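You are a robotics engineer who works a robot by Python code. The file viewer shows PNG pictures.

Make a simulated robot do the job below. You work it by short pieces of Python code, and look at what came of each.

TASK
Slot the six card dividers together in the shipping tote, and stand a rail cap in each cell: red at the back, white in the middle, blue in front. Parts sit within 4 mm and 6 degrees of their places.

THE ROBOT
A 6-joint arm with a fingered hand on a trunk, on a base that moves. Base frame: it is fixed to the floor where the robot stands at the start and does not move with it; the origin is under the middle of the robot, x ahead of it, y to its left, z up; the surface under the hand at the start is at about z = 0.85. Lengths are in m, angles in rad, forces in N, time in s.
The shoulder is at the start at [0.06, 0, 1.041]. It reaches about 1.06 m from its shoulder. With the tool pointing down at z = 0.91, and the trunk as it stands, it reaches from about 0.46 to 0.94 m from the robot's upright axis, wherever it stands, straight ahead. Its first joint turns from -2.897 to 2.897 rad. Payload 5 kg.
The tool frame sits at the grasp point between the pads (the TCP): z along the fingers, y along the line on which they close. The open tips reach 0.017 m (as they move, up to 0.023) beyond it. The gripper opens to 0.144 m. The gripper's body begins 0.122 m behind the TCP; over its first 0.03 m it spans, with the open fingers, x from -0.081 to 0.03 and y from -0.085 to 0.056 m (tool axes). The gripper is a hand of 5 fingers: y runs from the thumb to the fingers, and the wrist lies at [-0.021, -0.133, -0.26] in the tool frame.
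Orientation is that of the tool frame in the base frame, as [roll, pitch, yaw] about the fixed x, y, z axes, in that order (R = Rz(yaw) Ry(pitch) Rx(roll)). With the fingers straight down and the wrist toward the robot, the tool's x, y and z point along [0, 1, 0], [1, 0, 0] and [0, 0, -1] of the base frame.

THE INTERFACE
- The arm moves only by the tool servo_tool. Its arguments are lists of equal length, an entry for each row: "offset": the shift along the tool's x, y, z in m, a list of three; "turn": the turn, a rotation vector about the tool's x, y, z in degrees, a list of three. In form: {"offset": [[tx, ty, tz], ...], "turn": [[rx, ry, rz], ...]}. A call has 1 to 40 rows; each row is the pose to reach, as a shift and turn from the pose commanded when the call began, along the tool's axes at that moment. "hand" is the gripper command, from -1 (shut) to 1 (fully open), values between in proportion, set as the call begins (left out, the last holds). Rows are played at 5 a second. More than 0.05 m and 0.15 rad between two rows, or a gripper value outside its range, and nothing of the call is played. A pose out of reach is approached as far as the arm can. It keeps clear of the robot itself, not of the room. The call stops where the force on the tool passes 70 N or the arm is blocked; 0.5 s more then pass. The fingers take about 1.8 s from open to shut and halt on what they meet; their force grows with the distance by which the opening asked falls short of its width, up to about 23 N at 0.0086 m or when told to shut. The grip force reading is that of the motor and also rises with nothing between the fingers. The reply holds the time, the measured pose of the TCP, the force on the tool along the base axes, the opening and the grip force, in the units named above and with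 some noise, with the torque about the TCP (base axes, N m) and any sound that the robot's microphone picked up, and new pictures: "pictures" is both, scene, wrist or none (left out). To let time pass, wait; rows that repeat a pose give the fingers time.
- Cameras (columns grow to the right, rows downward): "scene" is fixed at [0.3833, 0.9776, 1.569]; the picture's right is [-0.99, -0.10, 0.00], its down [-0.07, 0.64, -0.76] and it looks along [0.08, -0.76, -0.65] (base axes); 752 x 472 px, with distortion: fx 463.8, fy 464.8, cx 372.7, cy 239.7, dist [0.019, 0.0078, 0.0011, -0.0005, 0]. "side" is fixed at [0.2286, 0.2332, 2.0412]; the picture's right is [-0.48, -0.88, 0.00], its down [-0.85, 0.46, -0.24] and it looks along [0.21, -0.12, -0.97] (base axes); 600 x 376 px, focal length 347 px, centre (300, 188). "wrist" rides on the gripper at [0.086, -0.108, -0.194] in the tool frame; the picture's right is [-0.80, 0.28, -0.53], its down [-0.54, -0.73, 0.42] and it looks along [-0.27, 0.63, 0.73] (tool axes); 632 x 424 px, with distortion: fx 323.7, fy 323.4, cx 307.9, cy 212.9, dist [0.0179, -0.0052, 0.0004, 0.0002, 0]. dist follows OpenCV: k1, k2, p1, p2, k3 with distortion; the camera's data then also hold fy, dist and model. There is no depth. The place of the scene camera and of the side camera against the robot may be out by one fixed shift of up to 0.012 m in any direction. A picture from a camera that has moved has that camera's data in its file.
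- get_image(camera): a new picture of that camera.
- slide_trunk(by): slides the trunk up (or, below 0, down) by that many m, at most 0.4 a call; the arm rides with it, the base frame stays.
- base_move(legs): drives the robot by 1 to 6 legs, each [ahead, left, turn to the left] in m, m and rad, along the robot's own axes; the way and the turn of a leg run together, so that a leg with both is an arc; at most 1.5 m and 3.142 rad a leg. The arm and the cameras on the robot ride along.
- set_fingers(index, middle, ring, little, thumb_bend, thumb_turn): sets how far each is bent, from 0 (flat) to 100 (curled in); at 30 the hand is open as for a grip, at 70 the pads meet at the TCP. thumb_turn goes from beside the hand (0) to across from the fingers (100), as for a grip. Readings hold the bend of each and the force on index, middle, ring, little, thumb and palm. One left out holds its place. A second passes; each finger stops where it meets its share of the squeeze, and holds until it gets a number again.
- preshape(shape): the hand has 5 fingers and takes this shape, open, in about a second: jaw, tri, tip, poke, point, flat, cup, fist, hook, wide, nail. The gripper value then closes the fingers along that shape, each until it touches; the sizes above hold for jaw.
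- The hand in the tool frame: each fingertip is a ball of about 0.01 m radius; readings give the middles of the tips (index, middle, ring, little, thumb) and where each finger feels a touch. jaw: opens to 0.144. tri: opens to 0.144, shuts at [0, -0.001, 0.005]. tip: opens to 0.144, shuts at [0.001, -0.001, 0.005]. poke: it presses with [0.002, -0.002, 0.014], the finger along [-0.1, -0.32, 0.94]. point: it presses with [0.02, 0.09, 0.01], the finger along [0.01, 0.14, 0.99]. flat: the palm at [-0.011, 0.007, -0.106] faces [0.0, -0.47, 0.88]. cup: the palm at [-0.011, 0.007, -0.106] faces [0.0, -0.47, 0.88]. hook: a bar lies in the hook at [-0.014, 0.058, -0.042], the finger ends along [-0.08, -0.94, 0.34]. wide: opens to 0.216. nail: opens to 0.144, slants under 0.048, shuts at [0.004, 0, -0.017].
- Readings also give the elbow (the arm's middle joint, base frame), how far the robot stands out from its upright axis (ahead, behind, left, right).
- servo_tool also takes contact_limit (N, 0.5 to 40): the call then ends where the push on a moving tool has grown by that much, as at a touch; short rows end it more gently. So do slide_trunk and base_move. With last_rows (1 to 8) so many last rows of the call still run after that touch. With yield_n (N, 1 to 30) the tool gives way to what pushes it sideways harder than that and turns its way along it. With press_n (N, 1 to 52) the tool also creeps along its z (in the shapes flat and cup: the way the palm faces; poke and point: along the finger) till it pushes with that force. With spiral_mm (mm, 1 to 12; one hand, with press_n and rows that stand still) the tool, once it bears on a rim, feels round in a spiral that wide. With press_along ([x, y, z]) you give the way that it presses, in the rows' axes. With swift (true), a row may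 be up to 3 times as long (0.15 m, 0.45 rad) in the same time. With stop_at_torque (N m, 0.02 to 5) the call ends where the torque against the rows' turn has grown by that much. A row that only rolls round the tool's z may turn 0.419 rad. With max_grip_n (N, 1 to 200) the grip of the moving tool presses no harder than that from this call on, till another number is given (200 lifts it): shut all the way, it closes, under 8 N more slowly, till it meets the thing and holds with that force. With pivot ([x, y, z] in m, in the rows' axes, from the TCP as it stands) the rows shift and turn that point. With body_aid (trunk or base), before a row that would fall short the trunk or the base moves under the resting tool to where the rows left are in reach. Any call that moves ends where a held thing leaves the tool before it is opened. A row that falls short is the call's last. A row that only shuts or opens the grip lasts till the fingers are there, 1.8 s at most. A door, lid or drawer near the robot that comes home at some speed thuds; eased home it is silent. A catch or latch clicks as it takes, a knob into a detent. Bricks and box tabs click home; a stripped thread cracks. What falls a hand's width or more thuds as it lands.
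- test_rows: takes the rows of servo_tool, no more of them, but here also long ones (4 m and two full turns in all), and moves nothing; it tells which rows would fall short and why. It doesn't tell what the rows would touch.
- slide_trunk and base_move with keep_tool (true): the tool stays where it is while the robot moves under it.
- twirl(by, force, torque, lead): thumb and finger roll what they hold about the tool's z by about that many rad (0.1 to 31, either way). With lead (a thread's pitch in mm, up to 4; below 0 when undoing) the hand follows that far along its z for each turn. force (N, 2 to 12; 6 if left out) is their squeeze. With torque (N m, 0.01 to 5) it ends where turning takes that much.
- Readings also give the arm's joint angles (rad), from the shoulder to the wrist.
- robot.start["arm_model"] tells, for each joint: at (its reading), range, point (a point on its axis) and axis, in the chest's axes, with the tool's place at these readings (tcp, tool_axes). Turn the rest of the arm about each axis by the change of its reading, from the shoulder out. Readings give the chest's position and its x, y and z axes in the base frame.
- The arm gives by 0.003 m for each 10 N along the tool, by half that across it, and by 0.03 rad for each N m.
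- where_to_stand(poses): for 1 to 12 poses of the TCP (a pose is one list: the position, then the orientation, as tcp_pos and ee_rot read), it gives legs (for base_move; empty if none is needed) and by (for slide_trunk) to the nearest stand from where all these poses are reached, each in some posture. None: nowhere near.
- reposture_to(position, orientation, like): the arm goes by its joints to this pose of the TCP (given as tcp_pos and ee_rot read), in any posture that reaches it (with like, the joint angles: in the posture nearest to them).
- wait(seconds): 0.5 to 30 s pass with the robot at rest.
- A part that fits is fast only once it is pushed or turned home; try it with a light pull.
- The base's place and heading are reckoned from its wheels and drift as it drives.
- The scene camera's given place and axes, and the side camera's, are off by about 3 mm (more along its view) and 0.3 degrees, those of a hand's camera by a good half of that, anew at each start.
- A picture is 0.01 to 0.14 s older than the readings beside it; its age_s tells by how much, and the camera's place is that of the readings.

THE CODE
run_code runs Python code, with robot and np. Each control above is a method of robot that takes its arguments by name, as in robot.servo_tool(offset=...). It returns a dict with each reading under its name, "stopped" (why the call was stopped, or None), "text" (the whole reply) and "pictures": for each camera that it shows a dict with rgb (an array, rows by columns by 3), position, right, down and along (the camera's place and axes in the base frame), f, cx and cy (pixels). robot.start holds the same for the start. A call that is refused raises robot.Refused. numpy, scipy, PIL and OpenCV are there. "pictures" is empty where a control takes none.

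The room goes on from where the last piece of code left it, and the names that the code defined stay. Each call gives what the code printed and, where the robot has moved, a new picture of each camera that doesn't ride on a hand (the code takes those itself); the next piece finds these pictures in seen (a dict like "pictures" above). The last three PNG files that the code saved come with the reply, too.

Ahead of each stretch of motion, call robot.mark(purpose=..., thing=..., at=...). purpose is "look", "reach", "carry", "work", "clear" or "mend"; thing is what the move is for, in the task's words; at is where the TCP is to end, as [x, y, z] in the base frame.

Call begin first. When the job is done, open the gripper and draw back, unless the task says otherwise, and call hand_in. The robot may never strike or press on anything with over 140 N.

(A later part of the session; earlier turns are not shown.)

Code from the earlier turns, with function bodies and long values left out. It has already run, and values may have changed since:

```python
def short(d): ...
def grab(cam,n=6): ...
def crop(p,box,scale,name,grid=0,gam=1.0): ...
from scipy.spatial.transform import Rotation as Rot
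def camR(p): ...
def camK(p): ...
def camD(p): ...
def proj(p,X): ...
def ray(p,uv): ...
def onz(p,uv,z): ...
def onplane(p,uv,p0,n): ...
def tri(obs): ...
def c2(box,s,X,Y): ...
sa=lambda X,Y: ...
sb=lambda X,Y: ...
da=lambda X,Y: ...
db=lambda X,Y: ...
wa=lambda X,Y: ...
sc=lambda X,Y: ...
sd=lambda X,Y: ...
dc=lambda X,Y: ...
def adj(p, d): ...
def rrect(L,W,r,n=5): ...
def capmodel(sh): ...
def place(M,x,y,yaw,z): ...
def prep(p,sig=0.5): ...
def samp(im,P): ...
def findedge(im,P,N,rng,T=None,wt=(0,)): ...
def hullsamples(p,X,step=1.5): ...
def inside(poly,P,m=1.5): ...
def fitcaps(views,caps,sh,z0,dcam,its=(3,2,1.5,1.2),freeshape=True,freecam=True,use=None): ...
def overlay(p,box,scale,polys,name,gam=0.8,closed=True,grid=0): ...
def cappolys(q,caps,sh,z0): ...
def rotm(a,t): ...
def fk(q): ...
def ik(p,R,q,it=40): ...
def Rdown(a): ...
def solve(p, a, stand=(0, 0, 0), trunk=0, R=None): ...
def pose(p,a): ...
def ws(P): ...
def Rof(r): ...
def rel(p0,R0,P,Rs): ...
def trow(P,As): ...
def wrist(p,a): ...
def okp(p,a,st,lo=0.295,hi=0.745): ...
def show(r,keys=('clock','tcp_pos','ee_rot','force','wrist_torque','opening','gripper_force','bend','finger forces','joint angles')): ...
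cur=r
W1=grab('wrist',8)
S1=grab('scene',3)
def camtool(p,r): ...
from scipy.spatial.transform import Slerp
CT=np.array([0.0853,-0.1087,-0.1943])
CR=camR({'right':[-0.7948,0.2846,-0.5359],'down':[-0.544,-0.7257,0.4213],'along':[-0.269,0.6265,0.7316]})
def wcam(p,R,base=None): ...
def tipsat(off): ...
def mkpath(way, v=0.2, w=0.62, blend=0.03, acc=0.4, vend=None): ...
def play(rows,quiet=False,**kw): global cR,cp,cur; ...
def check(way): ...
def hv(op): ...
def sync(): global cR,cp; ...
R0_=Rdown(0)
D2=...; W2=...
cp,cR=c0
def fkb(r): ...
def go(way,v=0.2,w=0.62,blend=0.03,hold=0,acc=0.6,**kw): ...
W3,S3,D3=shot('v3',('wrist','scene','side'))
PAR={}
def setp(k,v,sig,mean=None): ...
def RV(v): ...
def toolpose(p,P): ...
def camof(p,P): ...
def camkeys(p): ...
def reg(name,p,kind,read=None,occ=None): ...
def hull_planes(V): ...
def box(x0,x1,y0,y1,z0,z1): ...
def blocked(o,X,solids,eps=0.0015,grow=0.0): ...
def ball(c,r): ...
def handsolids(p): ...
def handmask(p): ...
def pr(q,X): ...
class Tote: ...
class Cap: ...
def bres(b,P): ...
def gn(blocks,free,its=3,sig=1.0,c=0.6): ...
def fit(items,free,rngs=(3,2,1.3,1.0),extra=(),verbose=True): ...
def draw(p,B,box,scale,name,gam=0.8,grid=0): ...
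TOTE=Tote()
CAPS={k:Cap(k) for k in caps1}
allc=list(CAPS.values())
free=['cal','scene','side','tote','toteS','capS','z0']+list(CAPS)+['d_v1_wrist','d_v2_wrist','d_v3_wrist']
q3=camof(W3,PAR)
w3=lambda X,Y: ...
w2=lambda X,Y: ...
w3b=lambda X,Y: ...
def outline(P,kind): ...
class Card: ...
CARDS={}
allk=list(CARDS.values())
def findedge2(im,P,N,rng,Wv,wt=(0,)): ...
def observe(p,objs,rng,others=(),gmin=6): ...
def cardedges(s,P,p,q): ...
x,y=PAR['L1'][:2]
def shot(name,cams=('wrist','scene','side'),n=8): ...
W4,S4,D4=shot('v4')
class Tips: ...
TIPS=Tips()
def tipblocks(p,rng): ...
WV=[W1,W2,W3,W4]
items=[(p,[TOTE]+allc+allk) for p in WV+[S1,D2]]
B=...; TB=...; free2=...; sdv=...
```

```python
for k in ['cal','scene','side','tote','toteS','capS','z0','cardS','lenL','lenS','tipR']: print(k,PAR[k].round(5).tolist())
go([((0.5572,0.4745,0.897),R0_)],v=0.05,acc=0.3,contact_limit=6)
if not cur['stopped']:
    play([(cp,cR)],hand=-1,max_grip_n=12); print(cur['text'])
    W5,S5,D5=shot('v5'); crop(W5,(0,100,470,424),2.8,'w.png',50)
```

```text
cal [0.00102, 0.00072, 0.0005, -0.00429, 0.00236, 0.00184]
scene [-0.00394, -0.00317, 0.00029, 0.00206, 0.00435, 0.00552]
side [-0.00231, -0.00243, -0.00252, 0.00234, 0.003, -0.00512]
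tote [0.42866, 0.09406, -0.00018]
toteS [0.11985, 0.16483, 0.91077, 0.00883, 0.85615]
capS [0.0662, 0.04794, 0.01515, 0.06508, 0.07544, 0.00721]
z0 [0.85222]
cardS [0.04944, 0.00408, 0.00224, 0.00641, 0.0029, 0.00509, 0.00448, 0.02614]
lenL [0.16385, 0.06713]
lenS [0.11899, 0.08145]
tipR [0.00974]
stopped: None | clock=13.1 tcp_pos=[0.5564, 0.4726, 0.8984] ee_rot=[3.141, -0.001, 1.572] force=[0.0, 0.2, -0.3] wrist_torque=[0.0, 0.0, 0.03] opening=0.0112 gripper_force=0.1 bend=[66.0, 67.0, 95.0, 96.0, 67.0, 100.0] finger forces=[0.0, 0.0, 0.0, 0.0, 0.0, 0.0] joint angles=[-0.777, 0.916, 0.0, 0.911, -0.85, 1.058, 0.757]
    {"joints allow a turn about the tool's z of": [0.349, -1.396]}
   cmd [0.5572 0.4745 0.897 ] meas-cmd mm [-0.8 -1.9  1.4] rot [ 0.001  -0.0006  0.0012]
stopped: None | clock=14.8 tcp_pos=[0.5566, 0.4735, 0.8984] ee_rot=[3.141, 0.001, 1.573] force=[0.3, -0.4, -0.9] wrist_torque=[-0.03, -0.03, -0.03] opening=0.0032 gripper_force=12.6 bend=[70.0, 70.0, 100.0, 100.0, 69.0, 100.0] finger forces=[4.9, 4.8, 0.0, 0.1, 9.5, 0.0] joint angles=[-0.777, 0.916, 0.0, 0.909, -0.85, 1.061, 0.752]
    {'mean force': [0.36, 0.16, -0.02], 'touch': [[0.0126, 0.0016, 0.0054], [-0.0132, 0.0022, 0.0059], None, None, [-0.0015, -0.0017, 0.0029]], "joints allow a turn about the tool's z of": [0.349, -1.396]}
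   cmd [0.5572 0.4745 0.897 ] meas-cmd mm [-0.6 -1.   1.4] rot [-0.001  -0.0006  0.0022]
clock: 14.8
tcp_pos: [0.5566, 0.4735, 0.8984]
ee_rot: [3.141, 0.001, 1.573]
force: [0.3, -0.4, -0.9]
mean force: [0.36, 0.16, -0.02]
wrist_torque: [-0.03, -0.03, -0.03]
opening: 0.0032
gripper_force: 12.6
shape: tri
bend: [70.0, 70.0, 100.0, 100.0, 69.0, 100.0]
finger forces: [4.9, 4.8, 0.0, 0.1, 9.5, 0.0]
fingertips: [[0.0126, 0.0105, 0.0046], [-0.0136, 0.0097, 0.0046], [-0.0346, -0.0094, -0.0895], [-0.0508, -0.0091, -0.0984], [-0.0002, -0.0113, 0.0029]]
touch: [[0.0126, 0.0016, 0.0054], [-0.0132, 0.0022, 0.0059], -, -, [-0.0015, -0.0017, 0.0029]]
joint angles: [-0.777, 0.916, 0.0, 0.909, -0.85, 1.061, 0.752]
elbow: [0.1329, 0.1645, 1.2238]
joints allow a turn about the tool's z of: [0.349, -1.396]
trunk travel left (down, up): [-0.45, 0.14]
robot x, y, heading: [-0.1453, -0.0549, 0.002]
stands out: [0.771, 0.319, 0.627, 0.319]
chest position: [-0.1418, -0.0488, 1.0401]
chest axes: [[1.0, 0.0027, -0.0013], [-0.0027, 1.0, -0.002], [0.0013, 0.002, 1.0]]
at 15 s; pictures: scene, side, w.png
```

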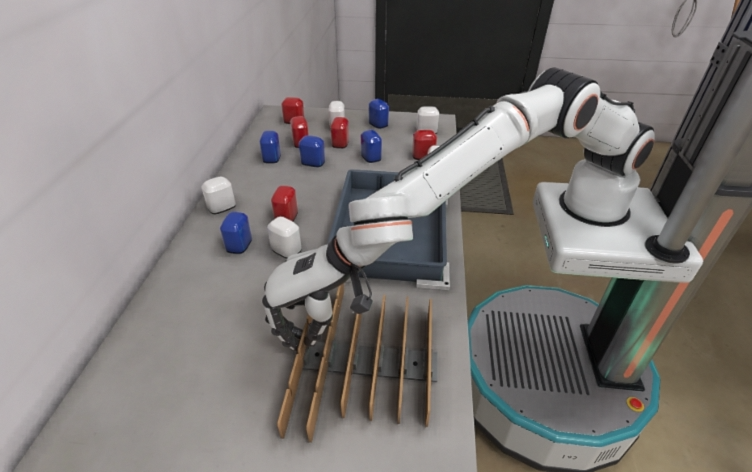

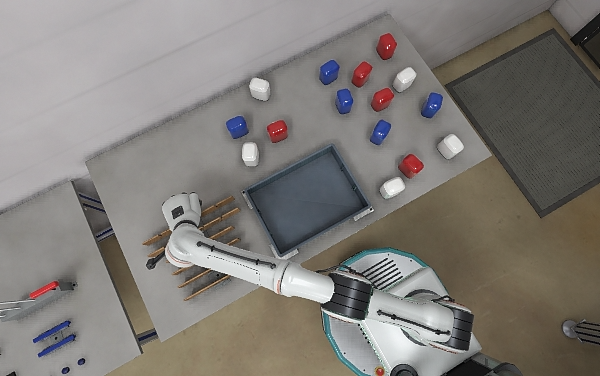

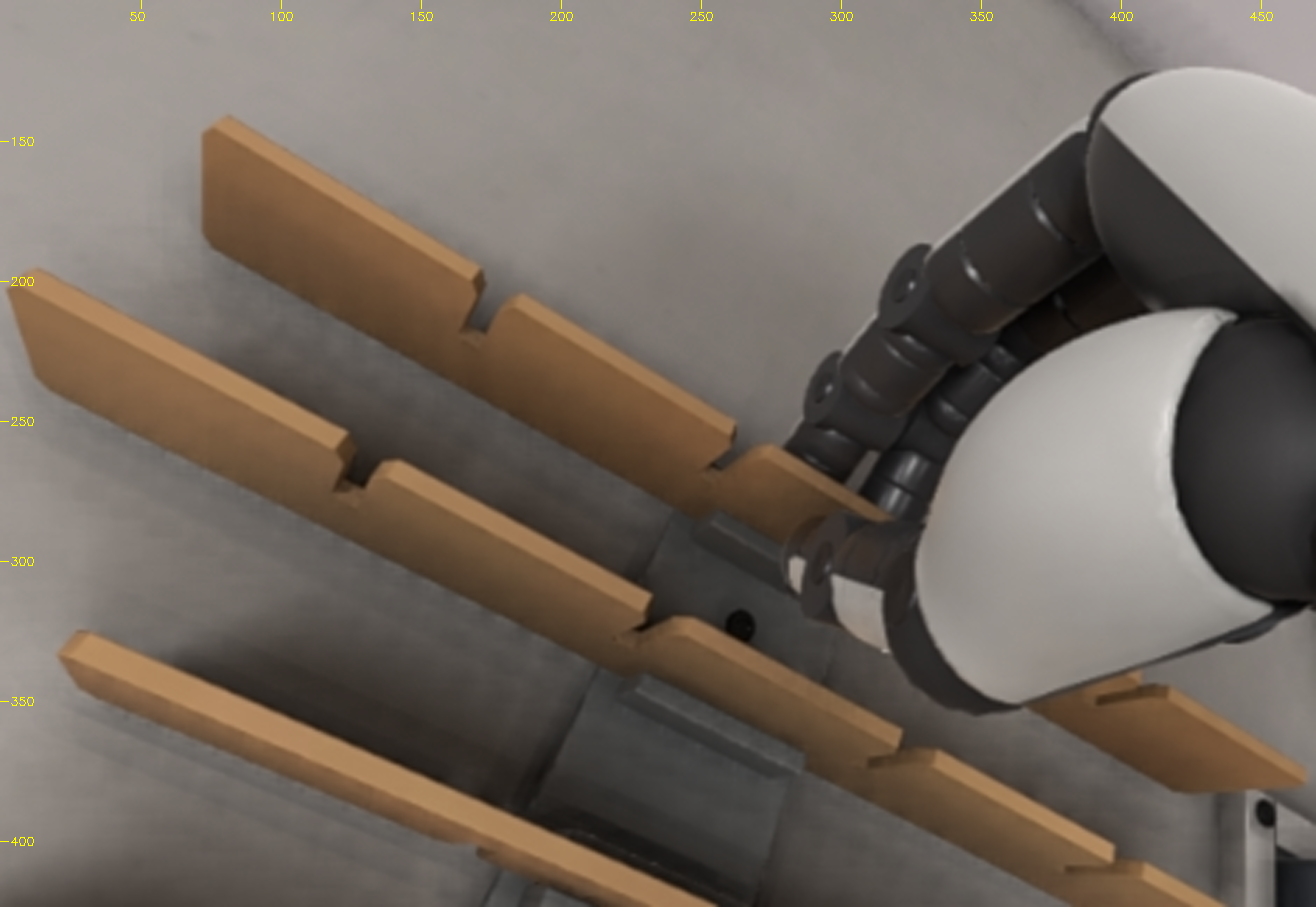

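```python
setp('hL1',[0.001,0.0,0.0185,0,0,0],[.005,.003,.005,.1,.1,.15]); HL1=Card('hL1','L',held=True)
def heldpose(ob,p):
    c,R=ob.pose(PAR,p); e=Rot.from_matrix(R).as_euler('xyz'); return c,np.degrees(e[::-1])
B,sdv=fit([(W5,[HL1]+allk[1:])],['hL1','d_v5_wrist'],(3,2,1.3,1)); print(PAR['hL1'],sdv['hL1'],heldpose(HL1,W5),PAR['d_v5_wrist'])
GX=[PAR['tote'][0]-0.0407,PAR['tote'][0]+0.0407]; TY=PAR['tote'][1]
robot.mark(purpose='carry',thing='long card divider',at=[float(GX[1]),float(TY),0.9])
go([((cp[0],cp[1],0.975),R0_),((GX[1],TY+0.03,0.975),R0_),((GX[1],TY,0.962),R0_)],v=0.15,blend=0.045,hold=1)
print(cur['fingertips'],cur.get('touch'))
W6,S6,D6=shot('v6')
B,sdv=fit([(W6,[HL1],[TOTE]),(W6,[TOTE],[HL1])],['hL1','d_v6_wrist'],(8,5,3,2,1.3,1)); print(PAR['hL1'],sdv['hL1'],heldpose(HL1,W6),PAR['d_v6_wrist'])
draw(W6,B,(0,80,500,424),2.6,'w.png'); crop(S6,(300,110,470,300),6,'a.png',10,0.7)
```

```text
v5_wrist 1178 median px 0.07
[-0.0003 -0.0003  0.0159 -0.0017  0.0098 -0.0003] [0.0002 0.0002 0.0004 0.0015 0.0029 0.0033] (array([0.5564, 0.4741, 0.8822]), array([90.015 ,  0.5984, -0.0448])) [ 0.0001  0.0009 -0.0003  0.0003  0.0002 -0.0003]
stopped: None | clock=19.6 tcp_pos=[0.4693, 0.0914, 0.9621] ee_rot=[-3.141, -0.001, 1.572] force=[-0.2, -0.2, -1.2] wrist_torque=[0.0, 0.0, -0.02] opening=0.0024 gripper_force=11.5 bend=[70.0, 70.0, 100.0, 100.0, 69.0, 100.0] finger forces=[4.6, 5.5, 0.0, 0.0, 10.2, 0.0] joint angles=[-0.276, 0.059, 0.0, 2.028, -0.515, 0.529, 0.433]
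    {'touch': [[0.0121, 0.002, 0.0051], [-0.0125, 0.0017, 0.0032], None, None, [-0.0012, -0.0026, 0.004]], "joints allow a turn about the tool's z of": [3.665, 0.0]}
   cmd [0.4694 0.0941 0.962 ] meas-cmd mm [-0.1 -2.7  0.1] rot [0.001  0.0006 0.0012]
[[0.0126, 0.0105, 0.0046], [-0.0136, 0.0097, 0.0046], [-0.0362, -0.005, -0.0932], [-0.053, -0.0072, -0.1002], [-0.0002, -0.0113, 0.0029]] [[0.0121, 0.002, 0.0051], [-0.0125, 0.0017, 0.0032], None, None, [-0.0012, -0.0026, 0.004]]
   v6_wrist 661 median px 0.15
   v6_wrist 661 median px 0.15
[-0.0005 -0.001   0.0156 -0.0065  0.0095  0.0472] [0.0002 0.0002 0.0004 0.0013 0.0026 0.0027] (array([0.4681, 0.0907, 0.9473]), array([89.726 ,  0.483 ,  2.7352])) [-0.0001 -0.0002  0.0008  0.0001 -0.0001  0.0005]
at 20 s; pictures: scene, side, w.png, a.png
```

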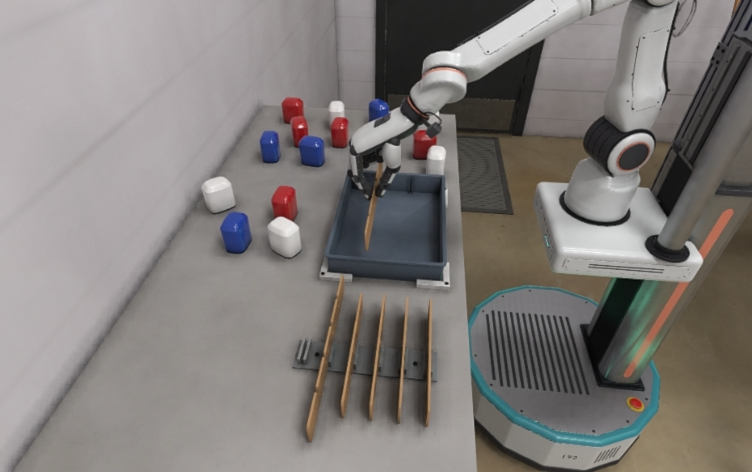

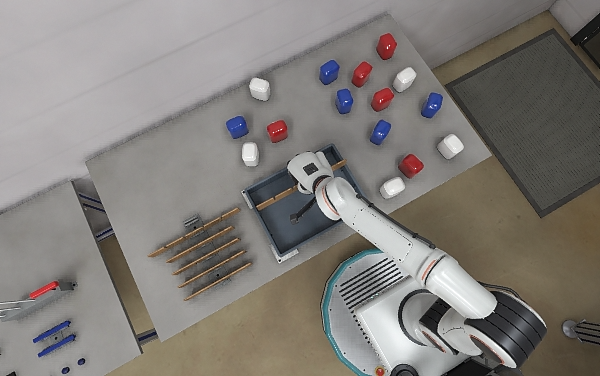

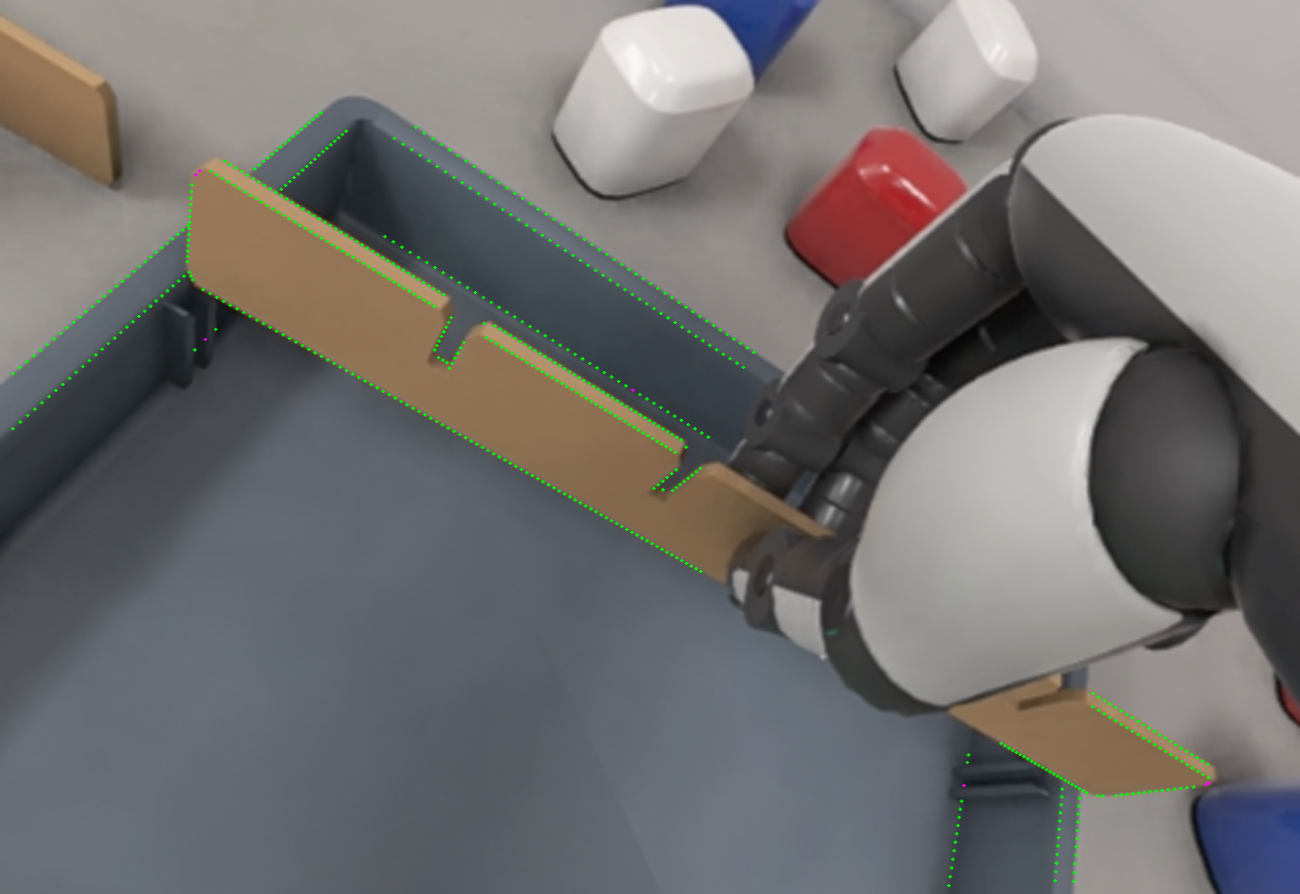

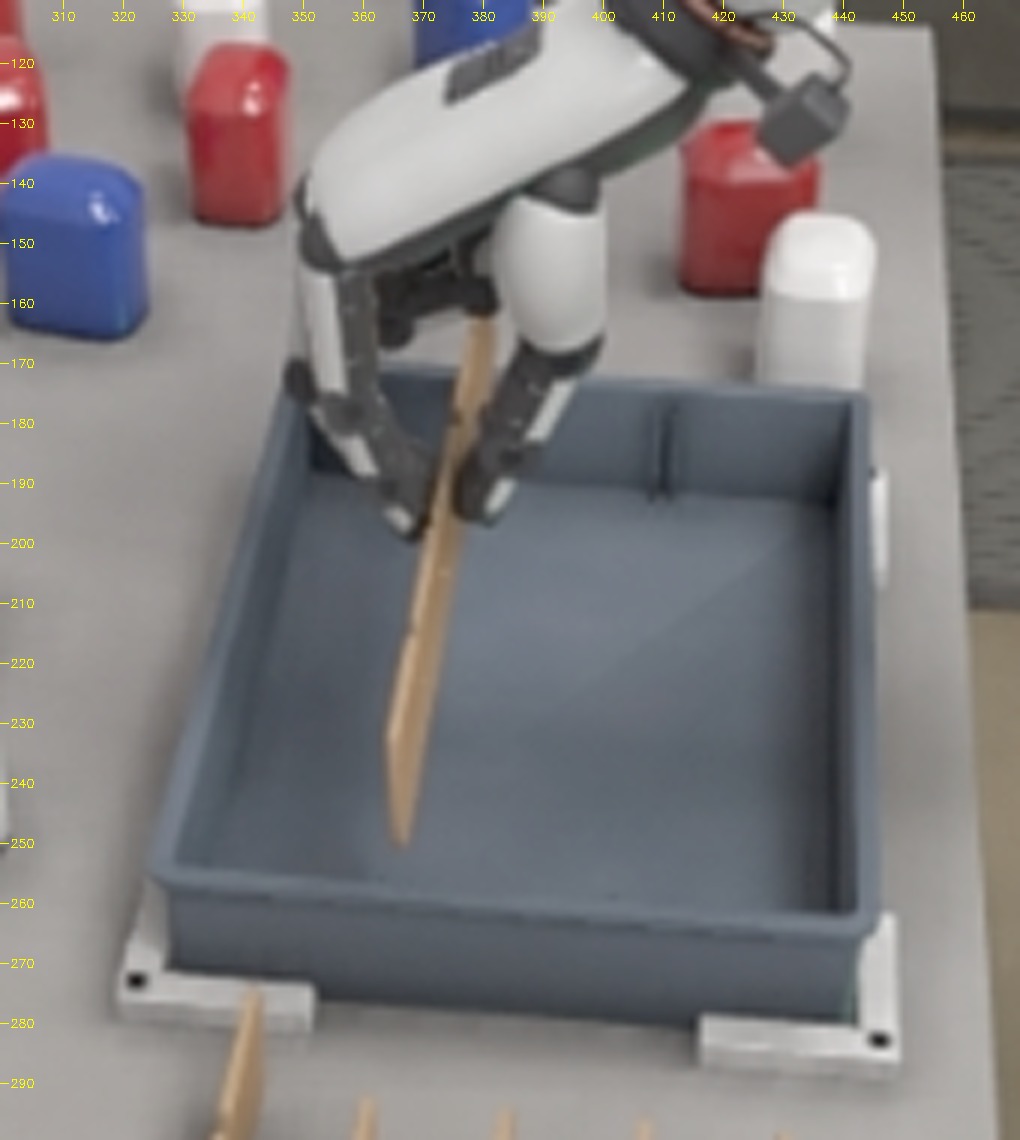

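```python
def inhand(ob):
    v=PAR[ob.key]; return v[:3].copy(),np.diag([1,-1,-1.])@Rot.from_euler('xyz',[v[5],v[4],v[3]]).as_matrix()
def toolfor(ob,c,yaw):
    ct,Rt=inhand(ob); R=Rot.from_euler('z',yaw).as_matrix()@Rt.T; return np.array(c)-R@ct,R
def measure(ob,nm,static,rngs=(4,2.5,1.5,1),cams=('wrist',)):
    W,S,D=shot(nm); fr=[ob.key,'d_'+W['name']]
    B,sd=fit([(W,[ob]+static)],fr,rngs,verbose=False)
    c,e=heldpose(ob,W); r=np.concatenate([bres(b,PAR) for b in B if b['ob'] is ob])
    print(nm,'held',PAR[ob.key],'| pose',c,e.round(2),'| n',len(r),'med',np.median(np.abs(r)).round(2),'d',(PAR['d_'+W['name']][:3]*1000).round(1))
    return W,S,D,B,c,e
B,sdv=fit([(W6,[HL1,TOTE]),(S6,[HL1,TOTE]),(D6,[HL1,TOTE])],['hL1','d_v6_wrist'],(1.5,1)); print(PAR['hL1'],heldpose(HL1,W6))
for b in B:
    if b['ob'] is HL1: r=bres(b,PAR); print(b['p']['name'],len(r),'mean shift px',(b['N']*r[:,None]).sum(0)/(b['N']**2).sum(0))
HC=PAR['cardS'][0]/2; yawT=PAR['tote'][2]
p,R=toolfor(HL1,(GX[1],TY,0.9135+HC),np.pi/2+yawT); print(p,Rot.from_matrix(R).as_euler('xyz'))
go([(p,R)],v=0.03,w=0.15,acc=0.3,hold=2)
W7,S7,D7,B,c,e=measure(HL1,'v7',[TOTE]); print('error mm',((c-[GX[1],TY,0])*1000)[:2].round(1))
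```

```text
v6_wrist 661 median px 0.14
   v6_scene 408 median px 0.19
   v6_side 210 median px 0.13
[-0.0005 -0.0009  0.0158 -0.0068  0.01    0.0478] (array([0.4682, 0.0907, 0.9471]), array([89.7098,  0.5105,  2.7708]))
v6_wrist 392 mean shift px [ 0.0307 -0.0316]
v6_scene 161 mean shift px [0.0447 0.1098]
v6_side 82 mean shift px [0.1907 0.093 ]
[0.4695 0.0944 0.954 ] [ 3.0937 -0.0096  1.5779]
stopped: None | clock=20.9 tcp_pos=[0.4701, 0.0945, 0.9535] ee_rot=[3.099, -0.011, 1.571] force=[0.2, 0.0, -0.3] wrist_torque=[-0.03, 0.02, 0.0] opening=0.0024 gripper_force=11.8 bend=[70.0, 70.0, 100.0, 100.0, 69.0, 100.0] finger forces=[4.7, 5.4, 0.0, 0.0, 10.1, 0.0] joint angles=[-0.283, 0.049, 0.0, 2.08, -0.583, 0.438, 0.559]
    {'mean force': [-0.32, 0.07, -0.33], 'touch': [[0.0116, 0.0025, 0.0057], [-0.0133, 0.0026, 0.0038], None, None, [-0.0007, -0.0022, 0.0036]], "joints allow a turn about the tool's z of": [3.665, 0.0]}
   cmd [0.4695 0.0944 0.954 ] meas-cmd mm [ 0.6  0.1 -0.5] rot [ 0.0013  0.0053 -0.0068]
v7 held [-0.0005 -0.001   0.0157 -0.0065  0.0097  0.0482] | pose [0.4693 0.0941 0.9386] [89.65 -0.1   0.33] | n 391 med 0.1 d [-0.5 -0.   0.8]
error mm [-0.  0.]
at 21 s; pictures: scene, side
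```

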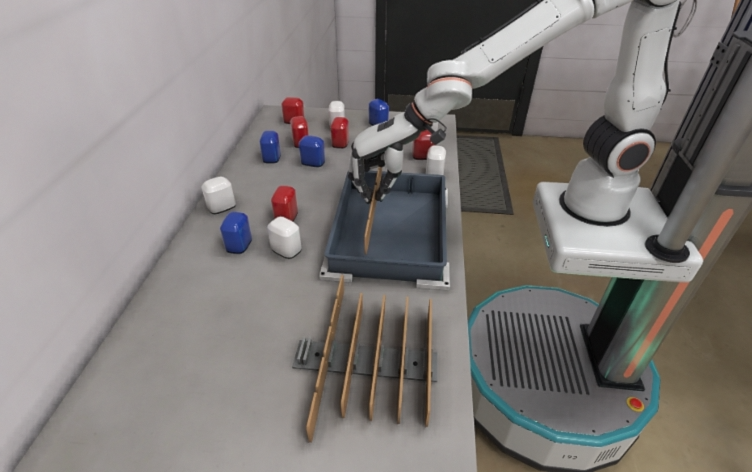

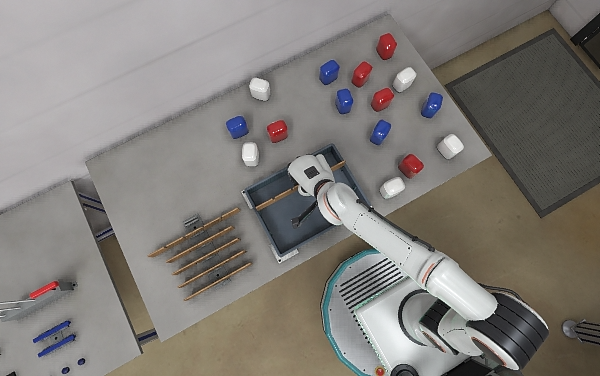

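```python
Rn=Rot.from_euler('z',0.003).as_matrix()@cR
go([(cp+[0,0,-0.004],Rn),(cp+[0,0,-0.021],Rn)],v=0.022,acc=0.3,contact_limit=4)
W8,S8,D8,B,c,e=measure(HL1,'v8',[TOTE]); print('error mm',((c-[GX[1],TY,0])*1000)[:2].round(1))
draw(W8,B,(0,80,500,424),2.6,'w.png')
```

```text
stopped: None | clock=22.6 tcp_pos=[0.4713, 0.0919, 0.9332] ee_rot=[3.093, -0.012, 1.581] force=[0.7, 0.0, 0.7] wrist_torque=[0.01, 0.0, 0.0] opening=0.0033 gripper_force=11.8 bend=[70.0, 70.0, 100.0, 100.0, 69.0, 100.0] finger forces=[4.6, 4.7, 0.1, 0.0, 9.3, 0.1] joint angles=[-0.278, 0.077, 0.0, 2.107, -0.634, 0.372, 0.641]
    {'touch': [[0.0112, 0.0023, 0.0052], [-0.0129, 0.0022, 0.0035], None, None, [-0.0014, -0.0015, 0.0038]], "joints allow a turn about the tool's z of": [3.665, 0.0]}
   cmd [0.4695 0.0944 0.933 ] meas-cmd mm [ 1.8 -2.5  0.2] rot [ 0.0024 -0.0007  0.0001]
v8 held [-0.0005 -0.0013  0.0154 -0.0045  0.0108  0.0537] | pose [0.4696 0.093  0.918 ] [90.35 -0.12  0.31] | n 387 med 0.09 d [-1.1  1.4  0.2]
error mm [ 0.3 -1.1]
at 23 s; pictures: scene, side, w.png
```

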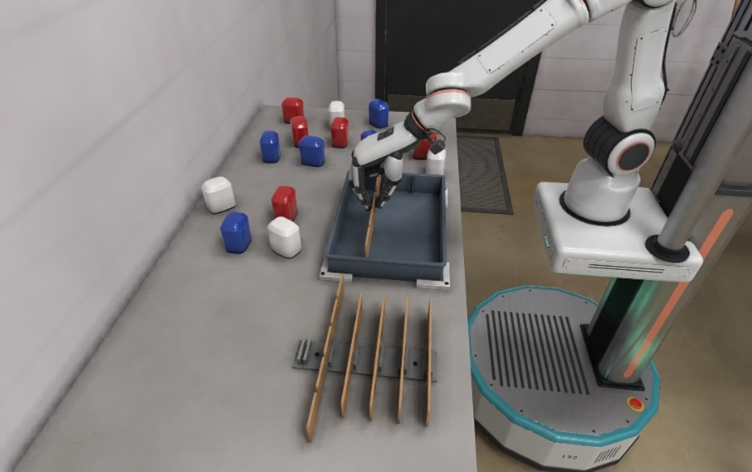

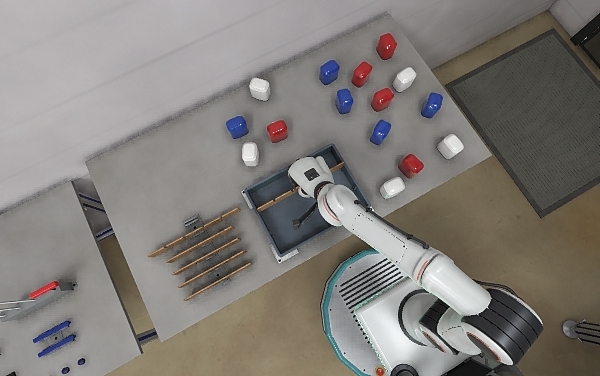

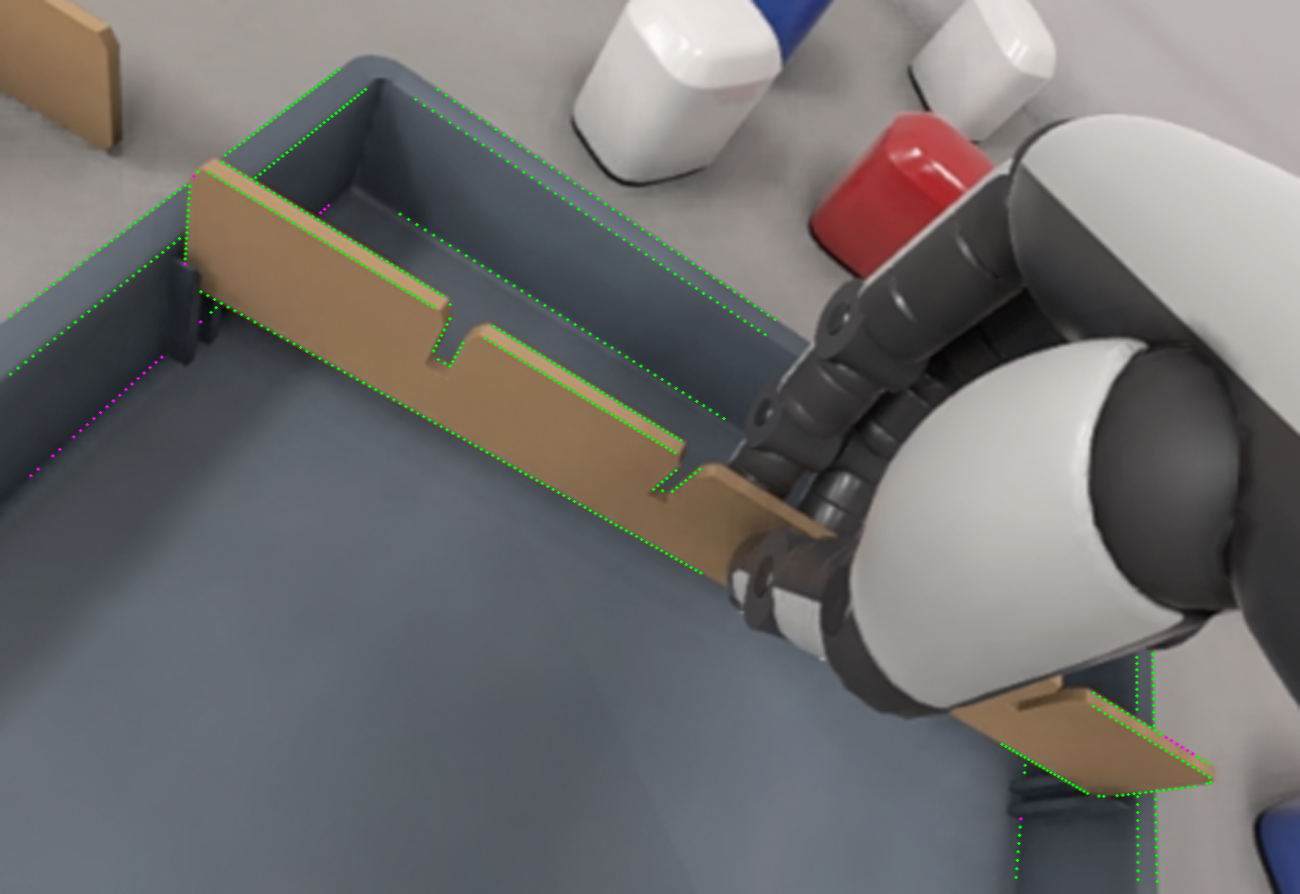

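```python
Rn=Rot.from_euler('z',-0.003).as_matrix()@cR
go([(cp+[0,0.0005,-0.030],Rn)],v=0.04,acc=0.3,contact_limit=4,quiet=True)
if not cur['stopped']: go([(cp+[0,0,-0.011],Rn)],v=0.012,acc=0.2,contact_limit=3)
W9,S9,D9,B,c,e=measure(HL1,'v9',[TOTE]); print('error mm',((c-[GX[1],TY,0])*1000)[:2].round(1),'bottom',c[2]-HC)
draw(W9,B,(0,80,500,424),2.6,'w.png')
```

```text
stopped: stopped in row 6: the force on the tool changed by as much as was asked; the commanded pose now lies on the row's line, as far along as the tool got | clock=26.3 tcp_pos=[0.4694, 0.0956, 0.8952] ee_rot=[3.093, -0.012, 1.581] force=[0.3, 0.2, 0.0] wrist_torque=[0.03, 0.03, -0.01] opening=0.0029 gripper_force=11.9 bend=[70.0, 70.0, 100.0, 100.0, 69.0, 100.0] finger forces=[4.9, 5.0, 0.0, 0.0, 9.5, 0.0] joint angles=[-0.281, 0.136, 0.0, 2.145, -0.819, 0.283, 0.88]
    {'touch': [[0.012, 0.0019, 0.0053], [-0.0132, 0.0016, 0.0049], None, None, [-0.0011, -0.0018, 0.0035]], "joints allow a turn about the tool's z of": [3.491, 0.0], 'stopped in row 6': "the force on the tool changed by as much as was asked; the commanded pose now lies on the row's line, as far along as the tool got"}
   cmd [0.4694 0.0942 0.8944] meas-cmd mm [0.  1.4 0.8] rot [ 0.0026 -0.0007  0.0032]
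v9 held [-0.0006 -0.0005  0.0167 -0.0044  0.0025  0.0542] | pose [0.4697 0.0941 0.8785] [90.35 -0.61  0.32] | n 367 med 0.13 d [-0.1 -1.1  0. ]
error mm [0.3 0.1] bottom 0.8538006273587192
at 26 s; pictures: scene, side, w.png
```

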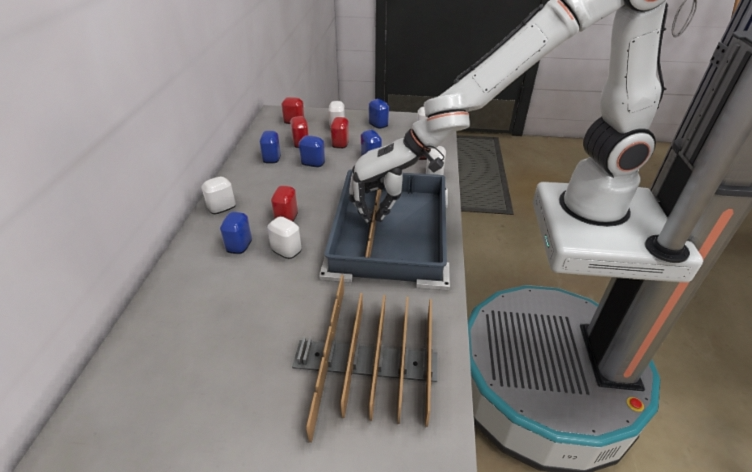

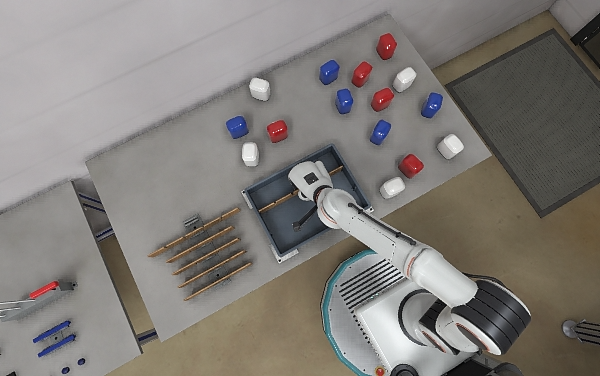

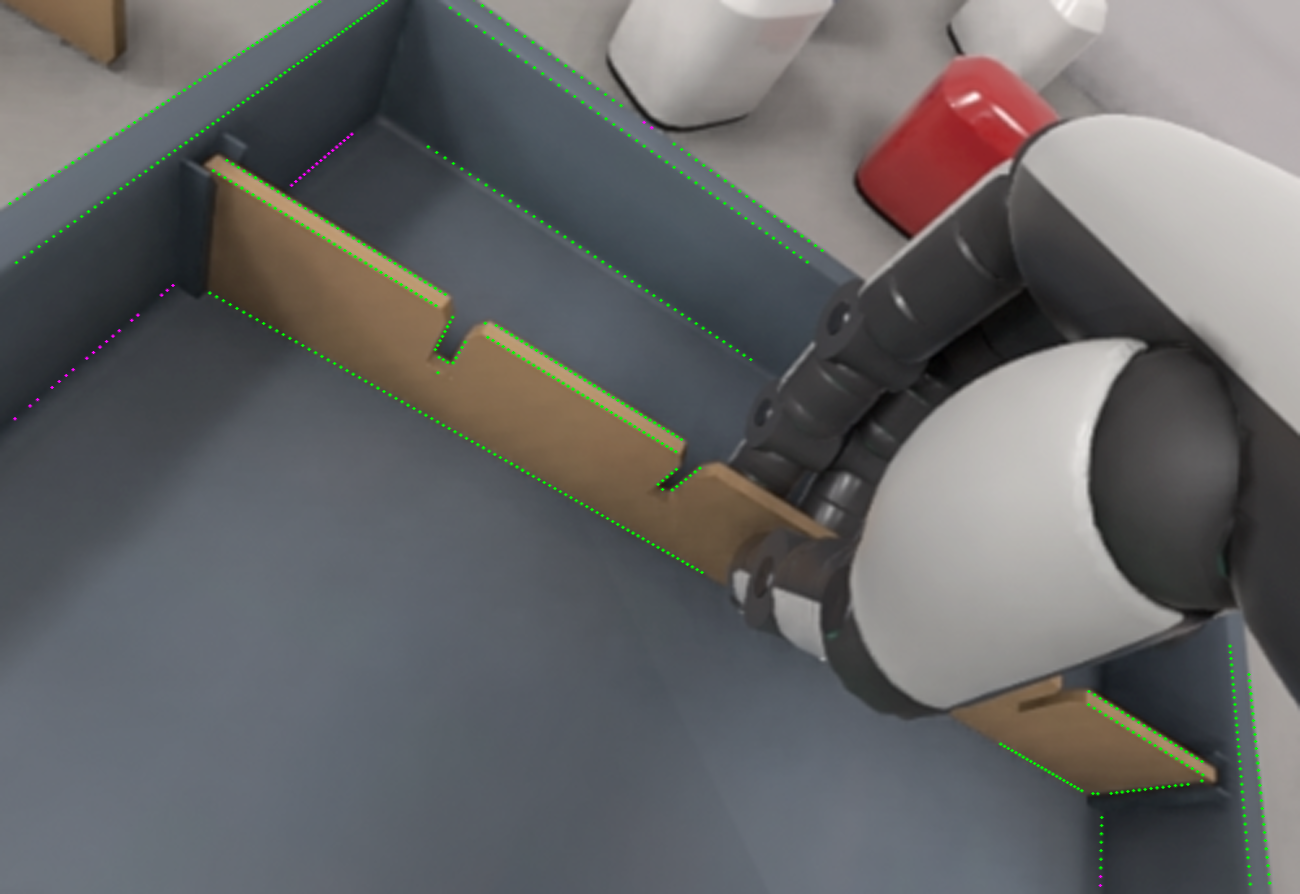

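```python
def mkpath(way,v=0.2,w=0.62,blend=0.03,acc=0.4,vend=None):
    # way: (position, rotation[, speed of the leg that ends there]); rows at 5 a second
    P=[cp]+[np.array(a[0],float) for a in way]; Rs=[cR]+[a[1] for a in way]; Vs=[a[2] if len(a)>2 else v for a in way]; T=[0]
    for i in range(len(way)):
        T.append(T[-1]+max(np.linalg.norm(P[i+1]-P[i])/Vs[i],Rot.from_matrix(Rs[i].T@Rs[i+1]).magnitude()/w,1e-4))
    T=np.array(T); P=np.array(P); sl=Slerp(T,Rot.from_matrix(np.array(Rs)))
    def at(t):
        p=np.array([np.interp(t,T,P[:,k]) for k in range(3)]); R=sl(min(max(t,0),T[-1])).as_matrix()
        for i in range(1,len(T)-1):
            b=min(blend/max(Vs[i-1],Vs[i]),(T[i]-T[i-1])/2,(T[i+1]-T[i])/2)
            if abs(t-T[i])<b:
                u=(t-T[i]+b)/(2*b); a=P[i]+(P[i-1]-P[i])*b/(T[i]-T[i-1]); c=P[i]+(P[i+1]-P[i])*b/(T[i+1]-T[i])
                p=(1-u)**2*a+2*u*(1-u)*P[i]+u*u*c
                ra=Rot.from_matrix(Rs[i].T@sl(T[i]-b).as_matrix()).as_rotvec(); rc=Rot.from_matrix(Rs[i].T@sl(T[i]+b).as_matrix()).as_rotvec()
                R=Rs[i]@RV((1-u)**2*ra+u*u*rc)
        return p,R
    ta=min(acc,np.sqrt(T[-1]*acc)); n=max(1,int(np.ceil((T[-1]+ta)/0.2-1e-6))); tt=np.linspace(0,n*0.2,200*n+1)
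    sp=np.minimum(1,np.minimum(tt,n*0.2-tt)/ta); s=np.r_[0,np.cumsum((sp[1:]+sp[:-1])/2)]; s=s/s[-1]*T[-1]
    return [at(s[200*(i+1)]) for i in range(n)]
def show(r):
    print('stop:',(r['stopped'] or '-')[:70],'|',' '.join(f"{k}={r[k]}" for k in ('clock','tcp_pos','ee_rot','force','mean force','opening','gripper_force','finger forces','joint angles') if k in r))
    ex={k:v for k,v in r.items() if k not in robot.start and k not in('touch','mean force') and not k.startswith(('joints allow','stopped in'))}
    if ex: print('    EXTRA',ex)
def totesolids(s,P,p):
    a,b,zr,w,zf=P['toteS']; Bx=[box(a,a+w,-b-w,b+w,zf,zr),box(-a-w,-a,-b-w,b+w,zf,zr),box(-a-w,a+w,b,b+w,zf,zr),box(-a-w,a+w,-b-w,-b,zf,zr)]
    for gx in(-0.0407,0.0407):
        for sx in(-1,1):
            for sy in(-1,1): Bx.append(box(gx+sx*0.003,gx+sx*0.006,sy*(b-0.0065),sy*b,zf,0.904))
    return [place(B,*P['tote'],0) for B in Bx]
Tote.solids=totesolids
robot.mark(purpose='clear',thing='long card divider',at=[float(cp[0]),float(cp[1]),0.945])
play([(cp,cR)],hand=hv(0.012),max_grip_n=200)
x,y=PAR['L2'][:2]
robot.mark(purpose='reach',thing='second long card divider',at=[float(x),float(y),0.897])
p0_=cp.copy()
go([(p0_+[0,0,0.025],cR,0.08),(p0_+[0,0.01,0.06],R0_,0.12),((x,y-0.03,0.955),R0_,0.2),((x+0.0004,y,0.925),R0_,0.08),((x+0.0004,y,0.897),R0_,0.04)],blend=0.04,acc=0.4)
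print(cur['fingertips'])
if not cur['stopped'] and max(cur['finger forces'])<1:
    play([(cp,cR)],hand=-1,max_grip_n=12); print(cur['fingertips'],cur.get('touch'))
    setp('hL2',[0,0,0.016,0,0,0],[.005,.003,.005,.1,.1,.15]); HL2=Card('hL2','L',held=True)
    W,S,D,B,c,e=measure(HL2,'v10',allk[2:]); draw(W,B,(0,80,500,424),2.6,'w.png')
```

```text
stop: - | clock=27.8 tcp_pos=[0.4698, 0.0958, 0.8944] ee_rot=[3.093, -0.012, 1.581] force=[-0.7, 0.9, -0.4] mean force=[0.4, 0.05, 0.37] opening=0.0115 gripper_force=0.0 finger forces=[0.0, 0.0, 0.0, 0.0, 0.1, 0.0] joint angles=[-0.283, 0.136, 0.0, 2.149, -0.824, 0.283, 0.887]
   cmd [0.4694 0.0942 0.8944] meas-cmd mm [0.4 1.6 0. ] rot [ 0.0026 -0.0007  0.0032]
stop: - | clock=32.9 tcp_pos=[0.5123, 0.4744, 0.8984] ee_rot=[-3.141, -0.001, 1.571] force=[-0.6, -0.7, -0.5] opening=0.0106 gripper_force=0.1 finger forces=[0.0, 0.0, 0.1, 0.1, 0.1, 0.0] joint angles=[-0.826, 0.803, 0.0, 1.105, -0.888, 1.011, 0.878]
   cmd [0.5121 0.4748 0.897 ] meas-cmd mm [ 0.2 -0.4  1.4] rot [0.001  0.0006 0.0002]
[[0.0116, 0.0146, 0.0052], [-0.0137, 0.0157, 0.0054], [-0.0353, -0.01, -0.0775], [-0.0505, -0.0113, -0.0873], [0.0, -0.0171, 0.0052]]
stop: - | clock=33.8 tcp_pos=[0.5124, 0.4743, 0.8979] ee_rot=[-3.141, 0.001, 1.57] force=[0.4, 0.1, -0.1] mean force=[-0.01, -0.24, 0.53] opening=0.0 gripper_force=11.4 finger forces=[3.5, 3.4, 0.0, 0.1, 6.8, 0.1] joint angles=[-0.824, 0.803, 0.0, 1.105, -0.888, 1.011, 0.878]
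   cmd [0.5121 0.4748 0.897 ] meas-cmd mm [ 0.3 -0.5  0.9] rot [-0.001   0.0006 -0.0008]
[[0.0127, 0.0098, 0.0062], [-0.0126, 0.0101, 0.0058], [-0.0343, -0.0102, -0.0806], [-0.0511, -0.0109, -0.0902], [0.0001, -0.0114, 0.0038]] [[0.0127, 0.0016, 0.0063], [-0.0121, 0.0018, 0.0053], None, None, [-0.0001, -0.0018, 0.0035]]
v10 held [-0.001  -0.0005  0.0173  0.0043  0.007   0.0001] | pose [0.5115 0.4745 0.8805] [90.24  0.47 -0.03] | n 371 med 0.1 d [-0.4  1.2 -0.1]
at 34 s; pictures: scene, side, w.png
```

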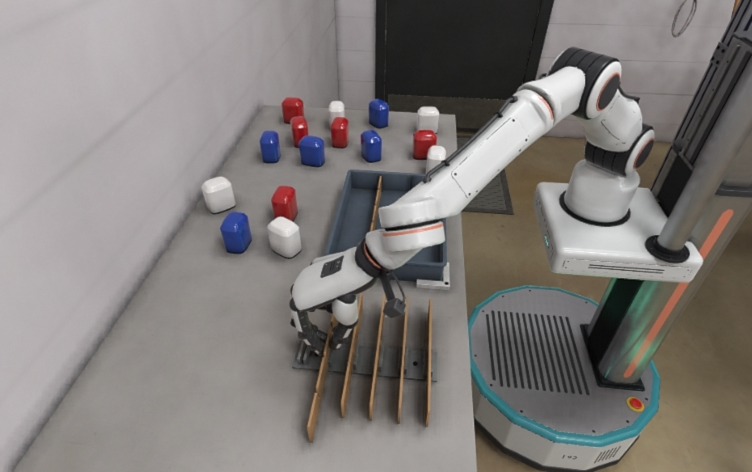

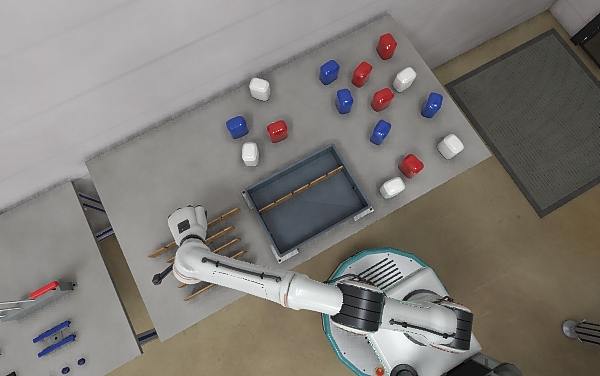

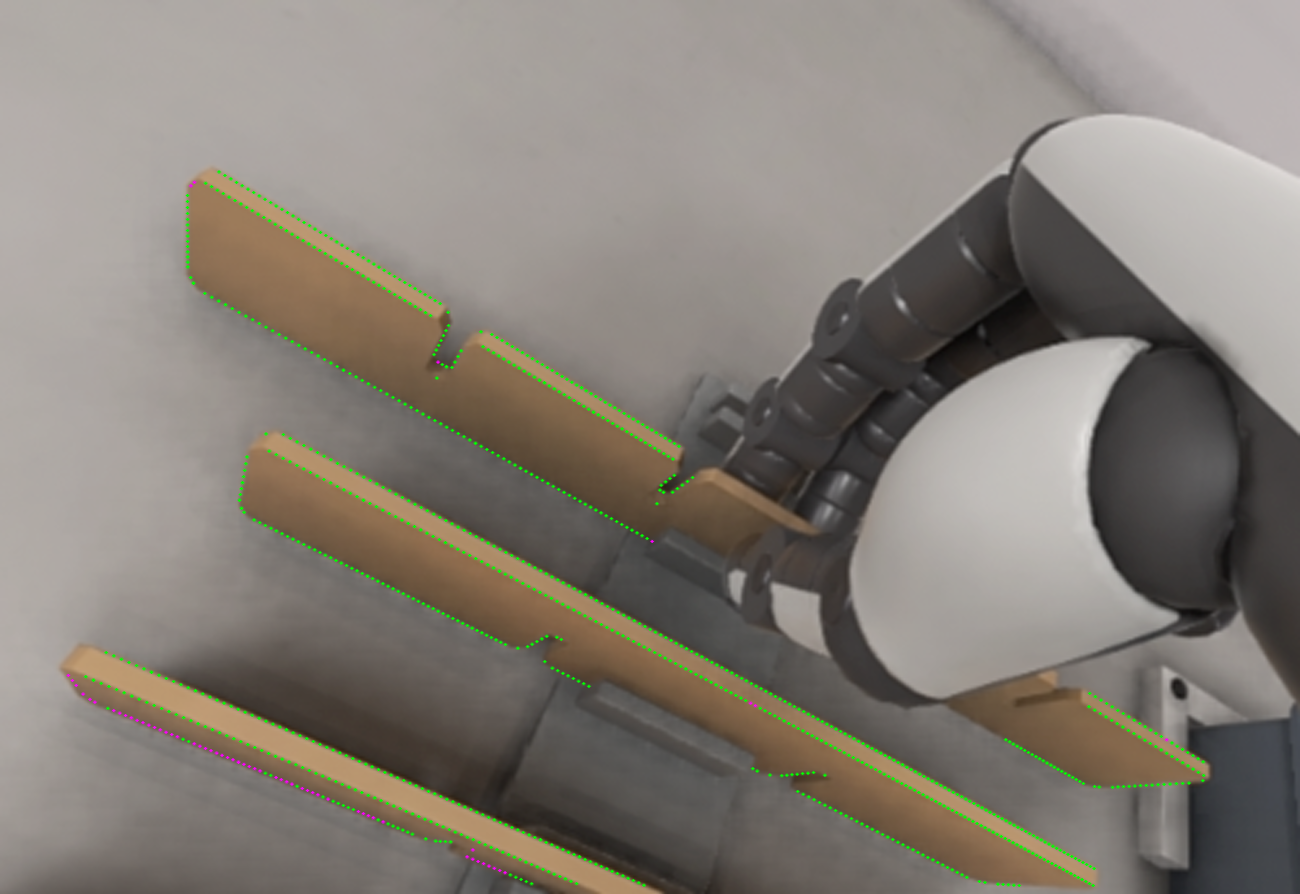

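```python
PAR['hL2'][5]=0.048; PAR['hL2'][1]=-0.001
p,R=toolfor(HL2,(GX[0],TY,0.918+HC),np.pi/2+yawT)
way=[((cp[0],cp[1],0.975),cR,0.1),((p[0],p[1]+0.04,0.975),R,0.17),(p,R,0.06)]
s=check(way+[((p[0],p[1],0.893),R)]); print(s); print(solve((p[0],p[1],0.895),0,(-0.144,-0.05,0)))
if s.startswith('every'):
    robot.mark(purpose='carry',thing='second long card divider',at=[float(GX[0]),float(TY),0.896])
    go(way,blend=0.045,hold=1)
    setp('L1',[GX[1],TY,0.855+HC,np.pi/2,0,0],[.003,.003,.002,.01,.003,.03])
    W,S,D,B,c,e=measure(HL2,'v11',[TOTE],rngs=(8,5,3,2,1.3,1)); print('error mm',((c-[GX[0],TY,0])*1000)[:2].round(1))
    B,sd=fit([(W,[TOTE,HL2,CARDS['L1']]),(S,[TOTE,CARDS['L1']],[HL2])],['hL2','d_v11_wrist','L1'],(2,1.3,1)); print(PAR['L1'],PAR['hL2'],heldpose(HL2,W))
    draw(W,B,(0,40,500,424),2.6,'w.png')
```

```text
every row is in reach
(array([-0.3502, -0.0357,  0.    ,  2.3259, -0.8262,  0.362 ,  0.9027]), np.float64(4.148341895928515e-06), np.float64(0.23976947159024586))
stop: - | clock=39.2 tcp_pos=[0.3881, 0.0964, 0.9591] ee_rot=[3.094, -0.006, 1.565] force=[0.2, -0.2, -0.3] opening=0.0002 gripper_force=12.0 finger forces=[5.3, 5.2, 0.0, 0.1, 10.5, 0.0] joint angles=[-0.36, -0.169, 0.0, 2.295, -0.712, 0.483, 0.717]
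   cmd [0.3881 0.095  0.96  ] meas-cmd mm [-0.   1.4 -0.9] rot [-0.0012  0.0004 -0.0017]
v11 held [-0.0014 -0.0003  0.017   0.0076 -0.0007  0.0463] | pose [0.3893 0.0944 0.9432] [90.14 -0.41 -0.13] | n 386 med 0.08 d [ 0.7 -0.8  1.1]
error mm [1.4 0.3]
   v11_wrist 899 median px 0.11
   v11_scene 361 median px 0.16
[ 0.4692  0.0943  0.8797  1.5707 -0.0003 -0.0036] [-0.0014 -0.0003  0.017   0.0076 -0.0007  0.0463] (array([0.3893, 0.0944, 0.9432]), array([90.1412, -0.4072, -0.1359]))
at 39 s; pictures: scene, side, w.png
```

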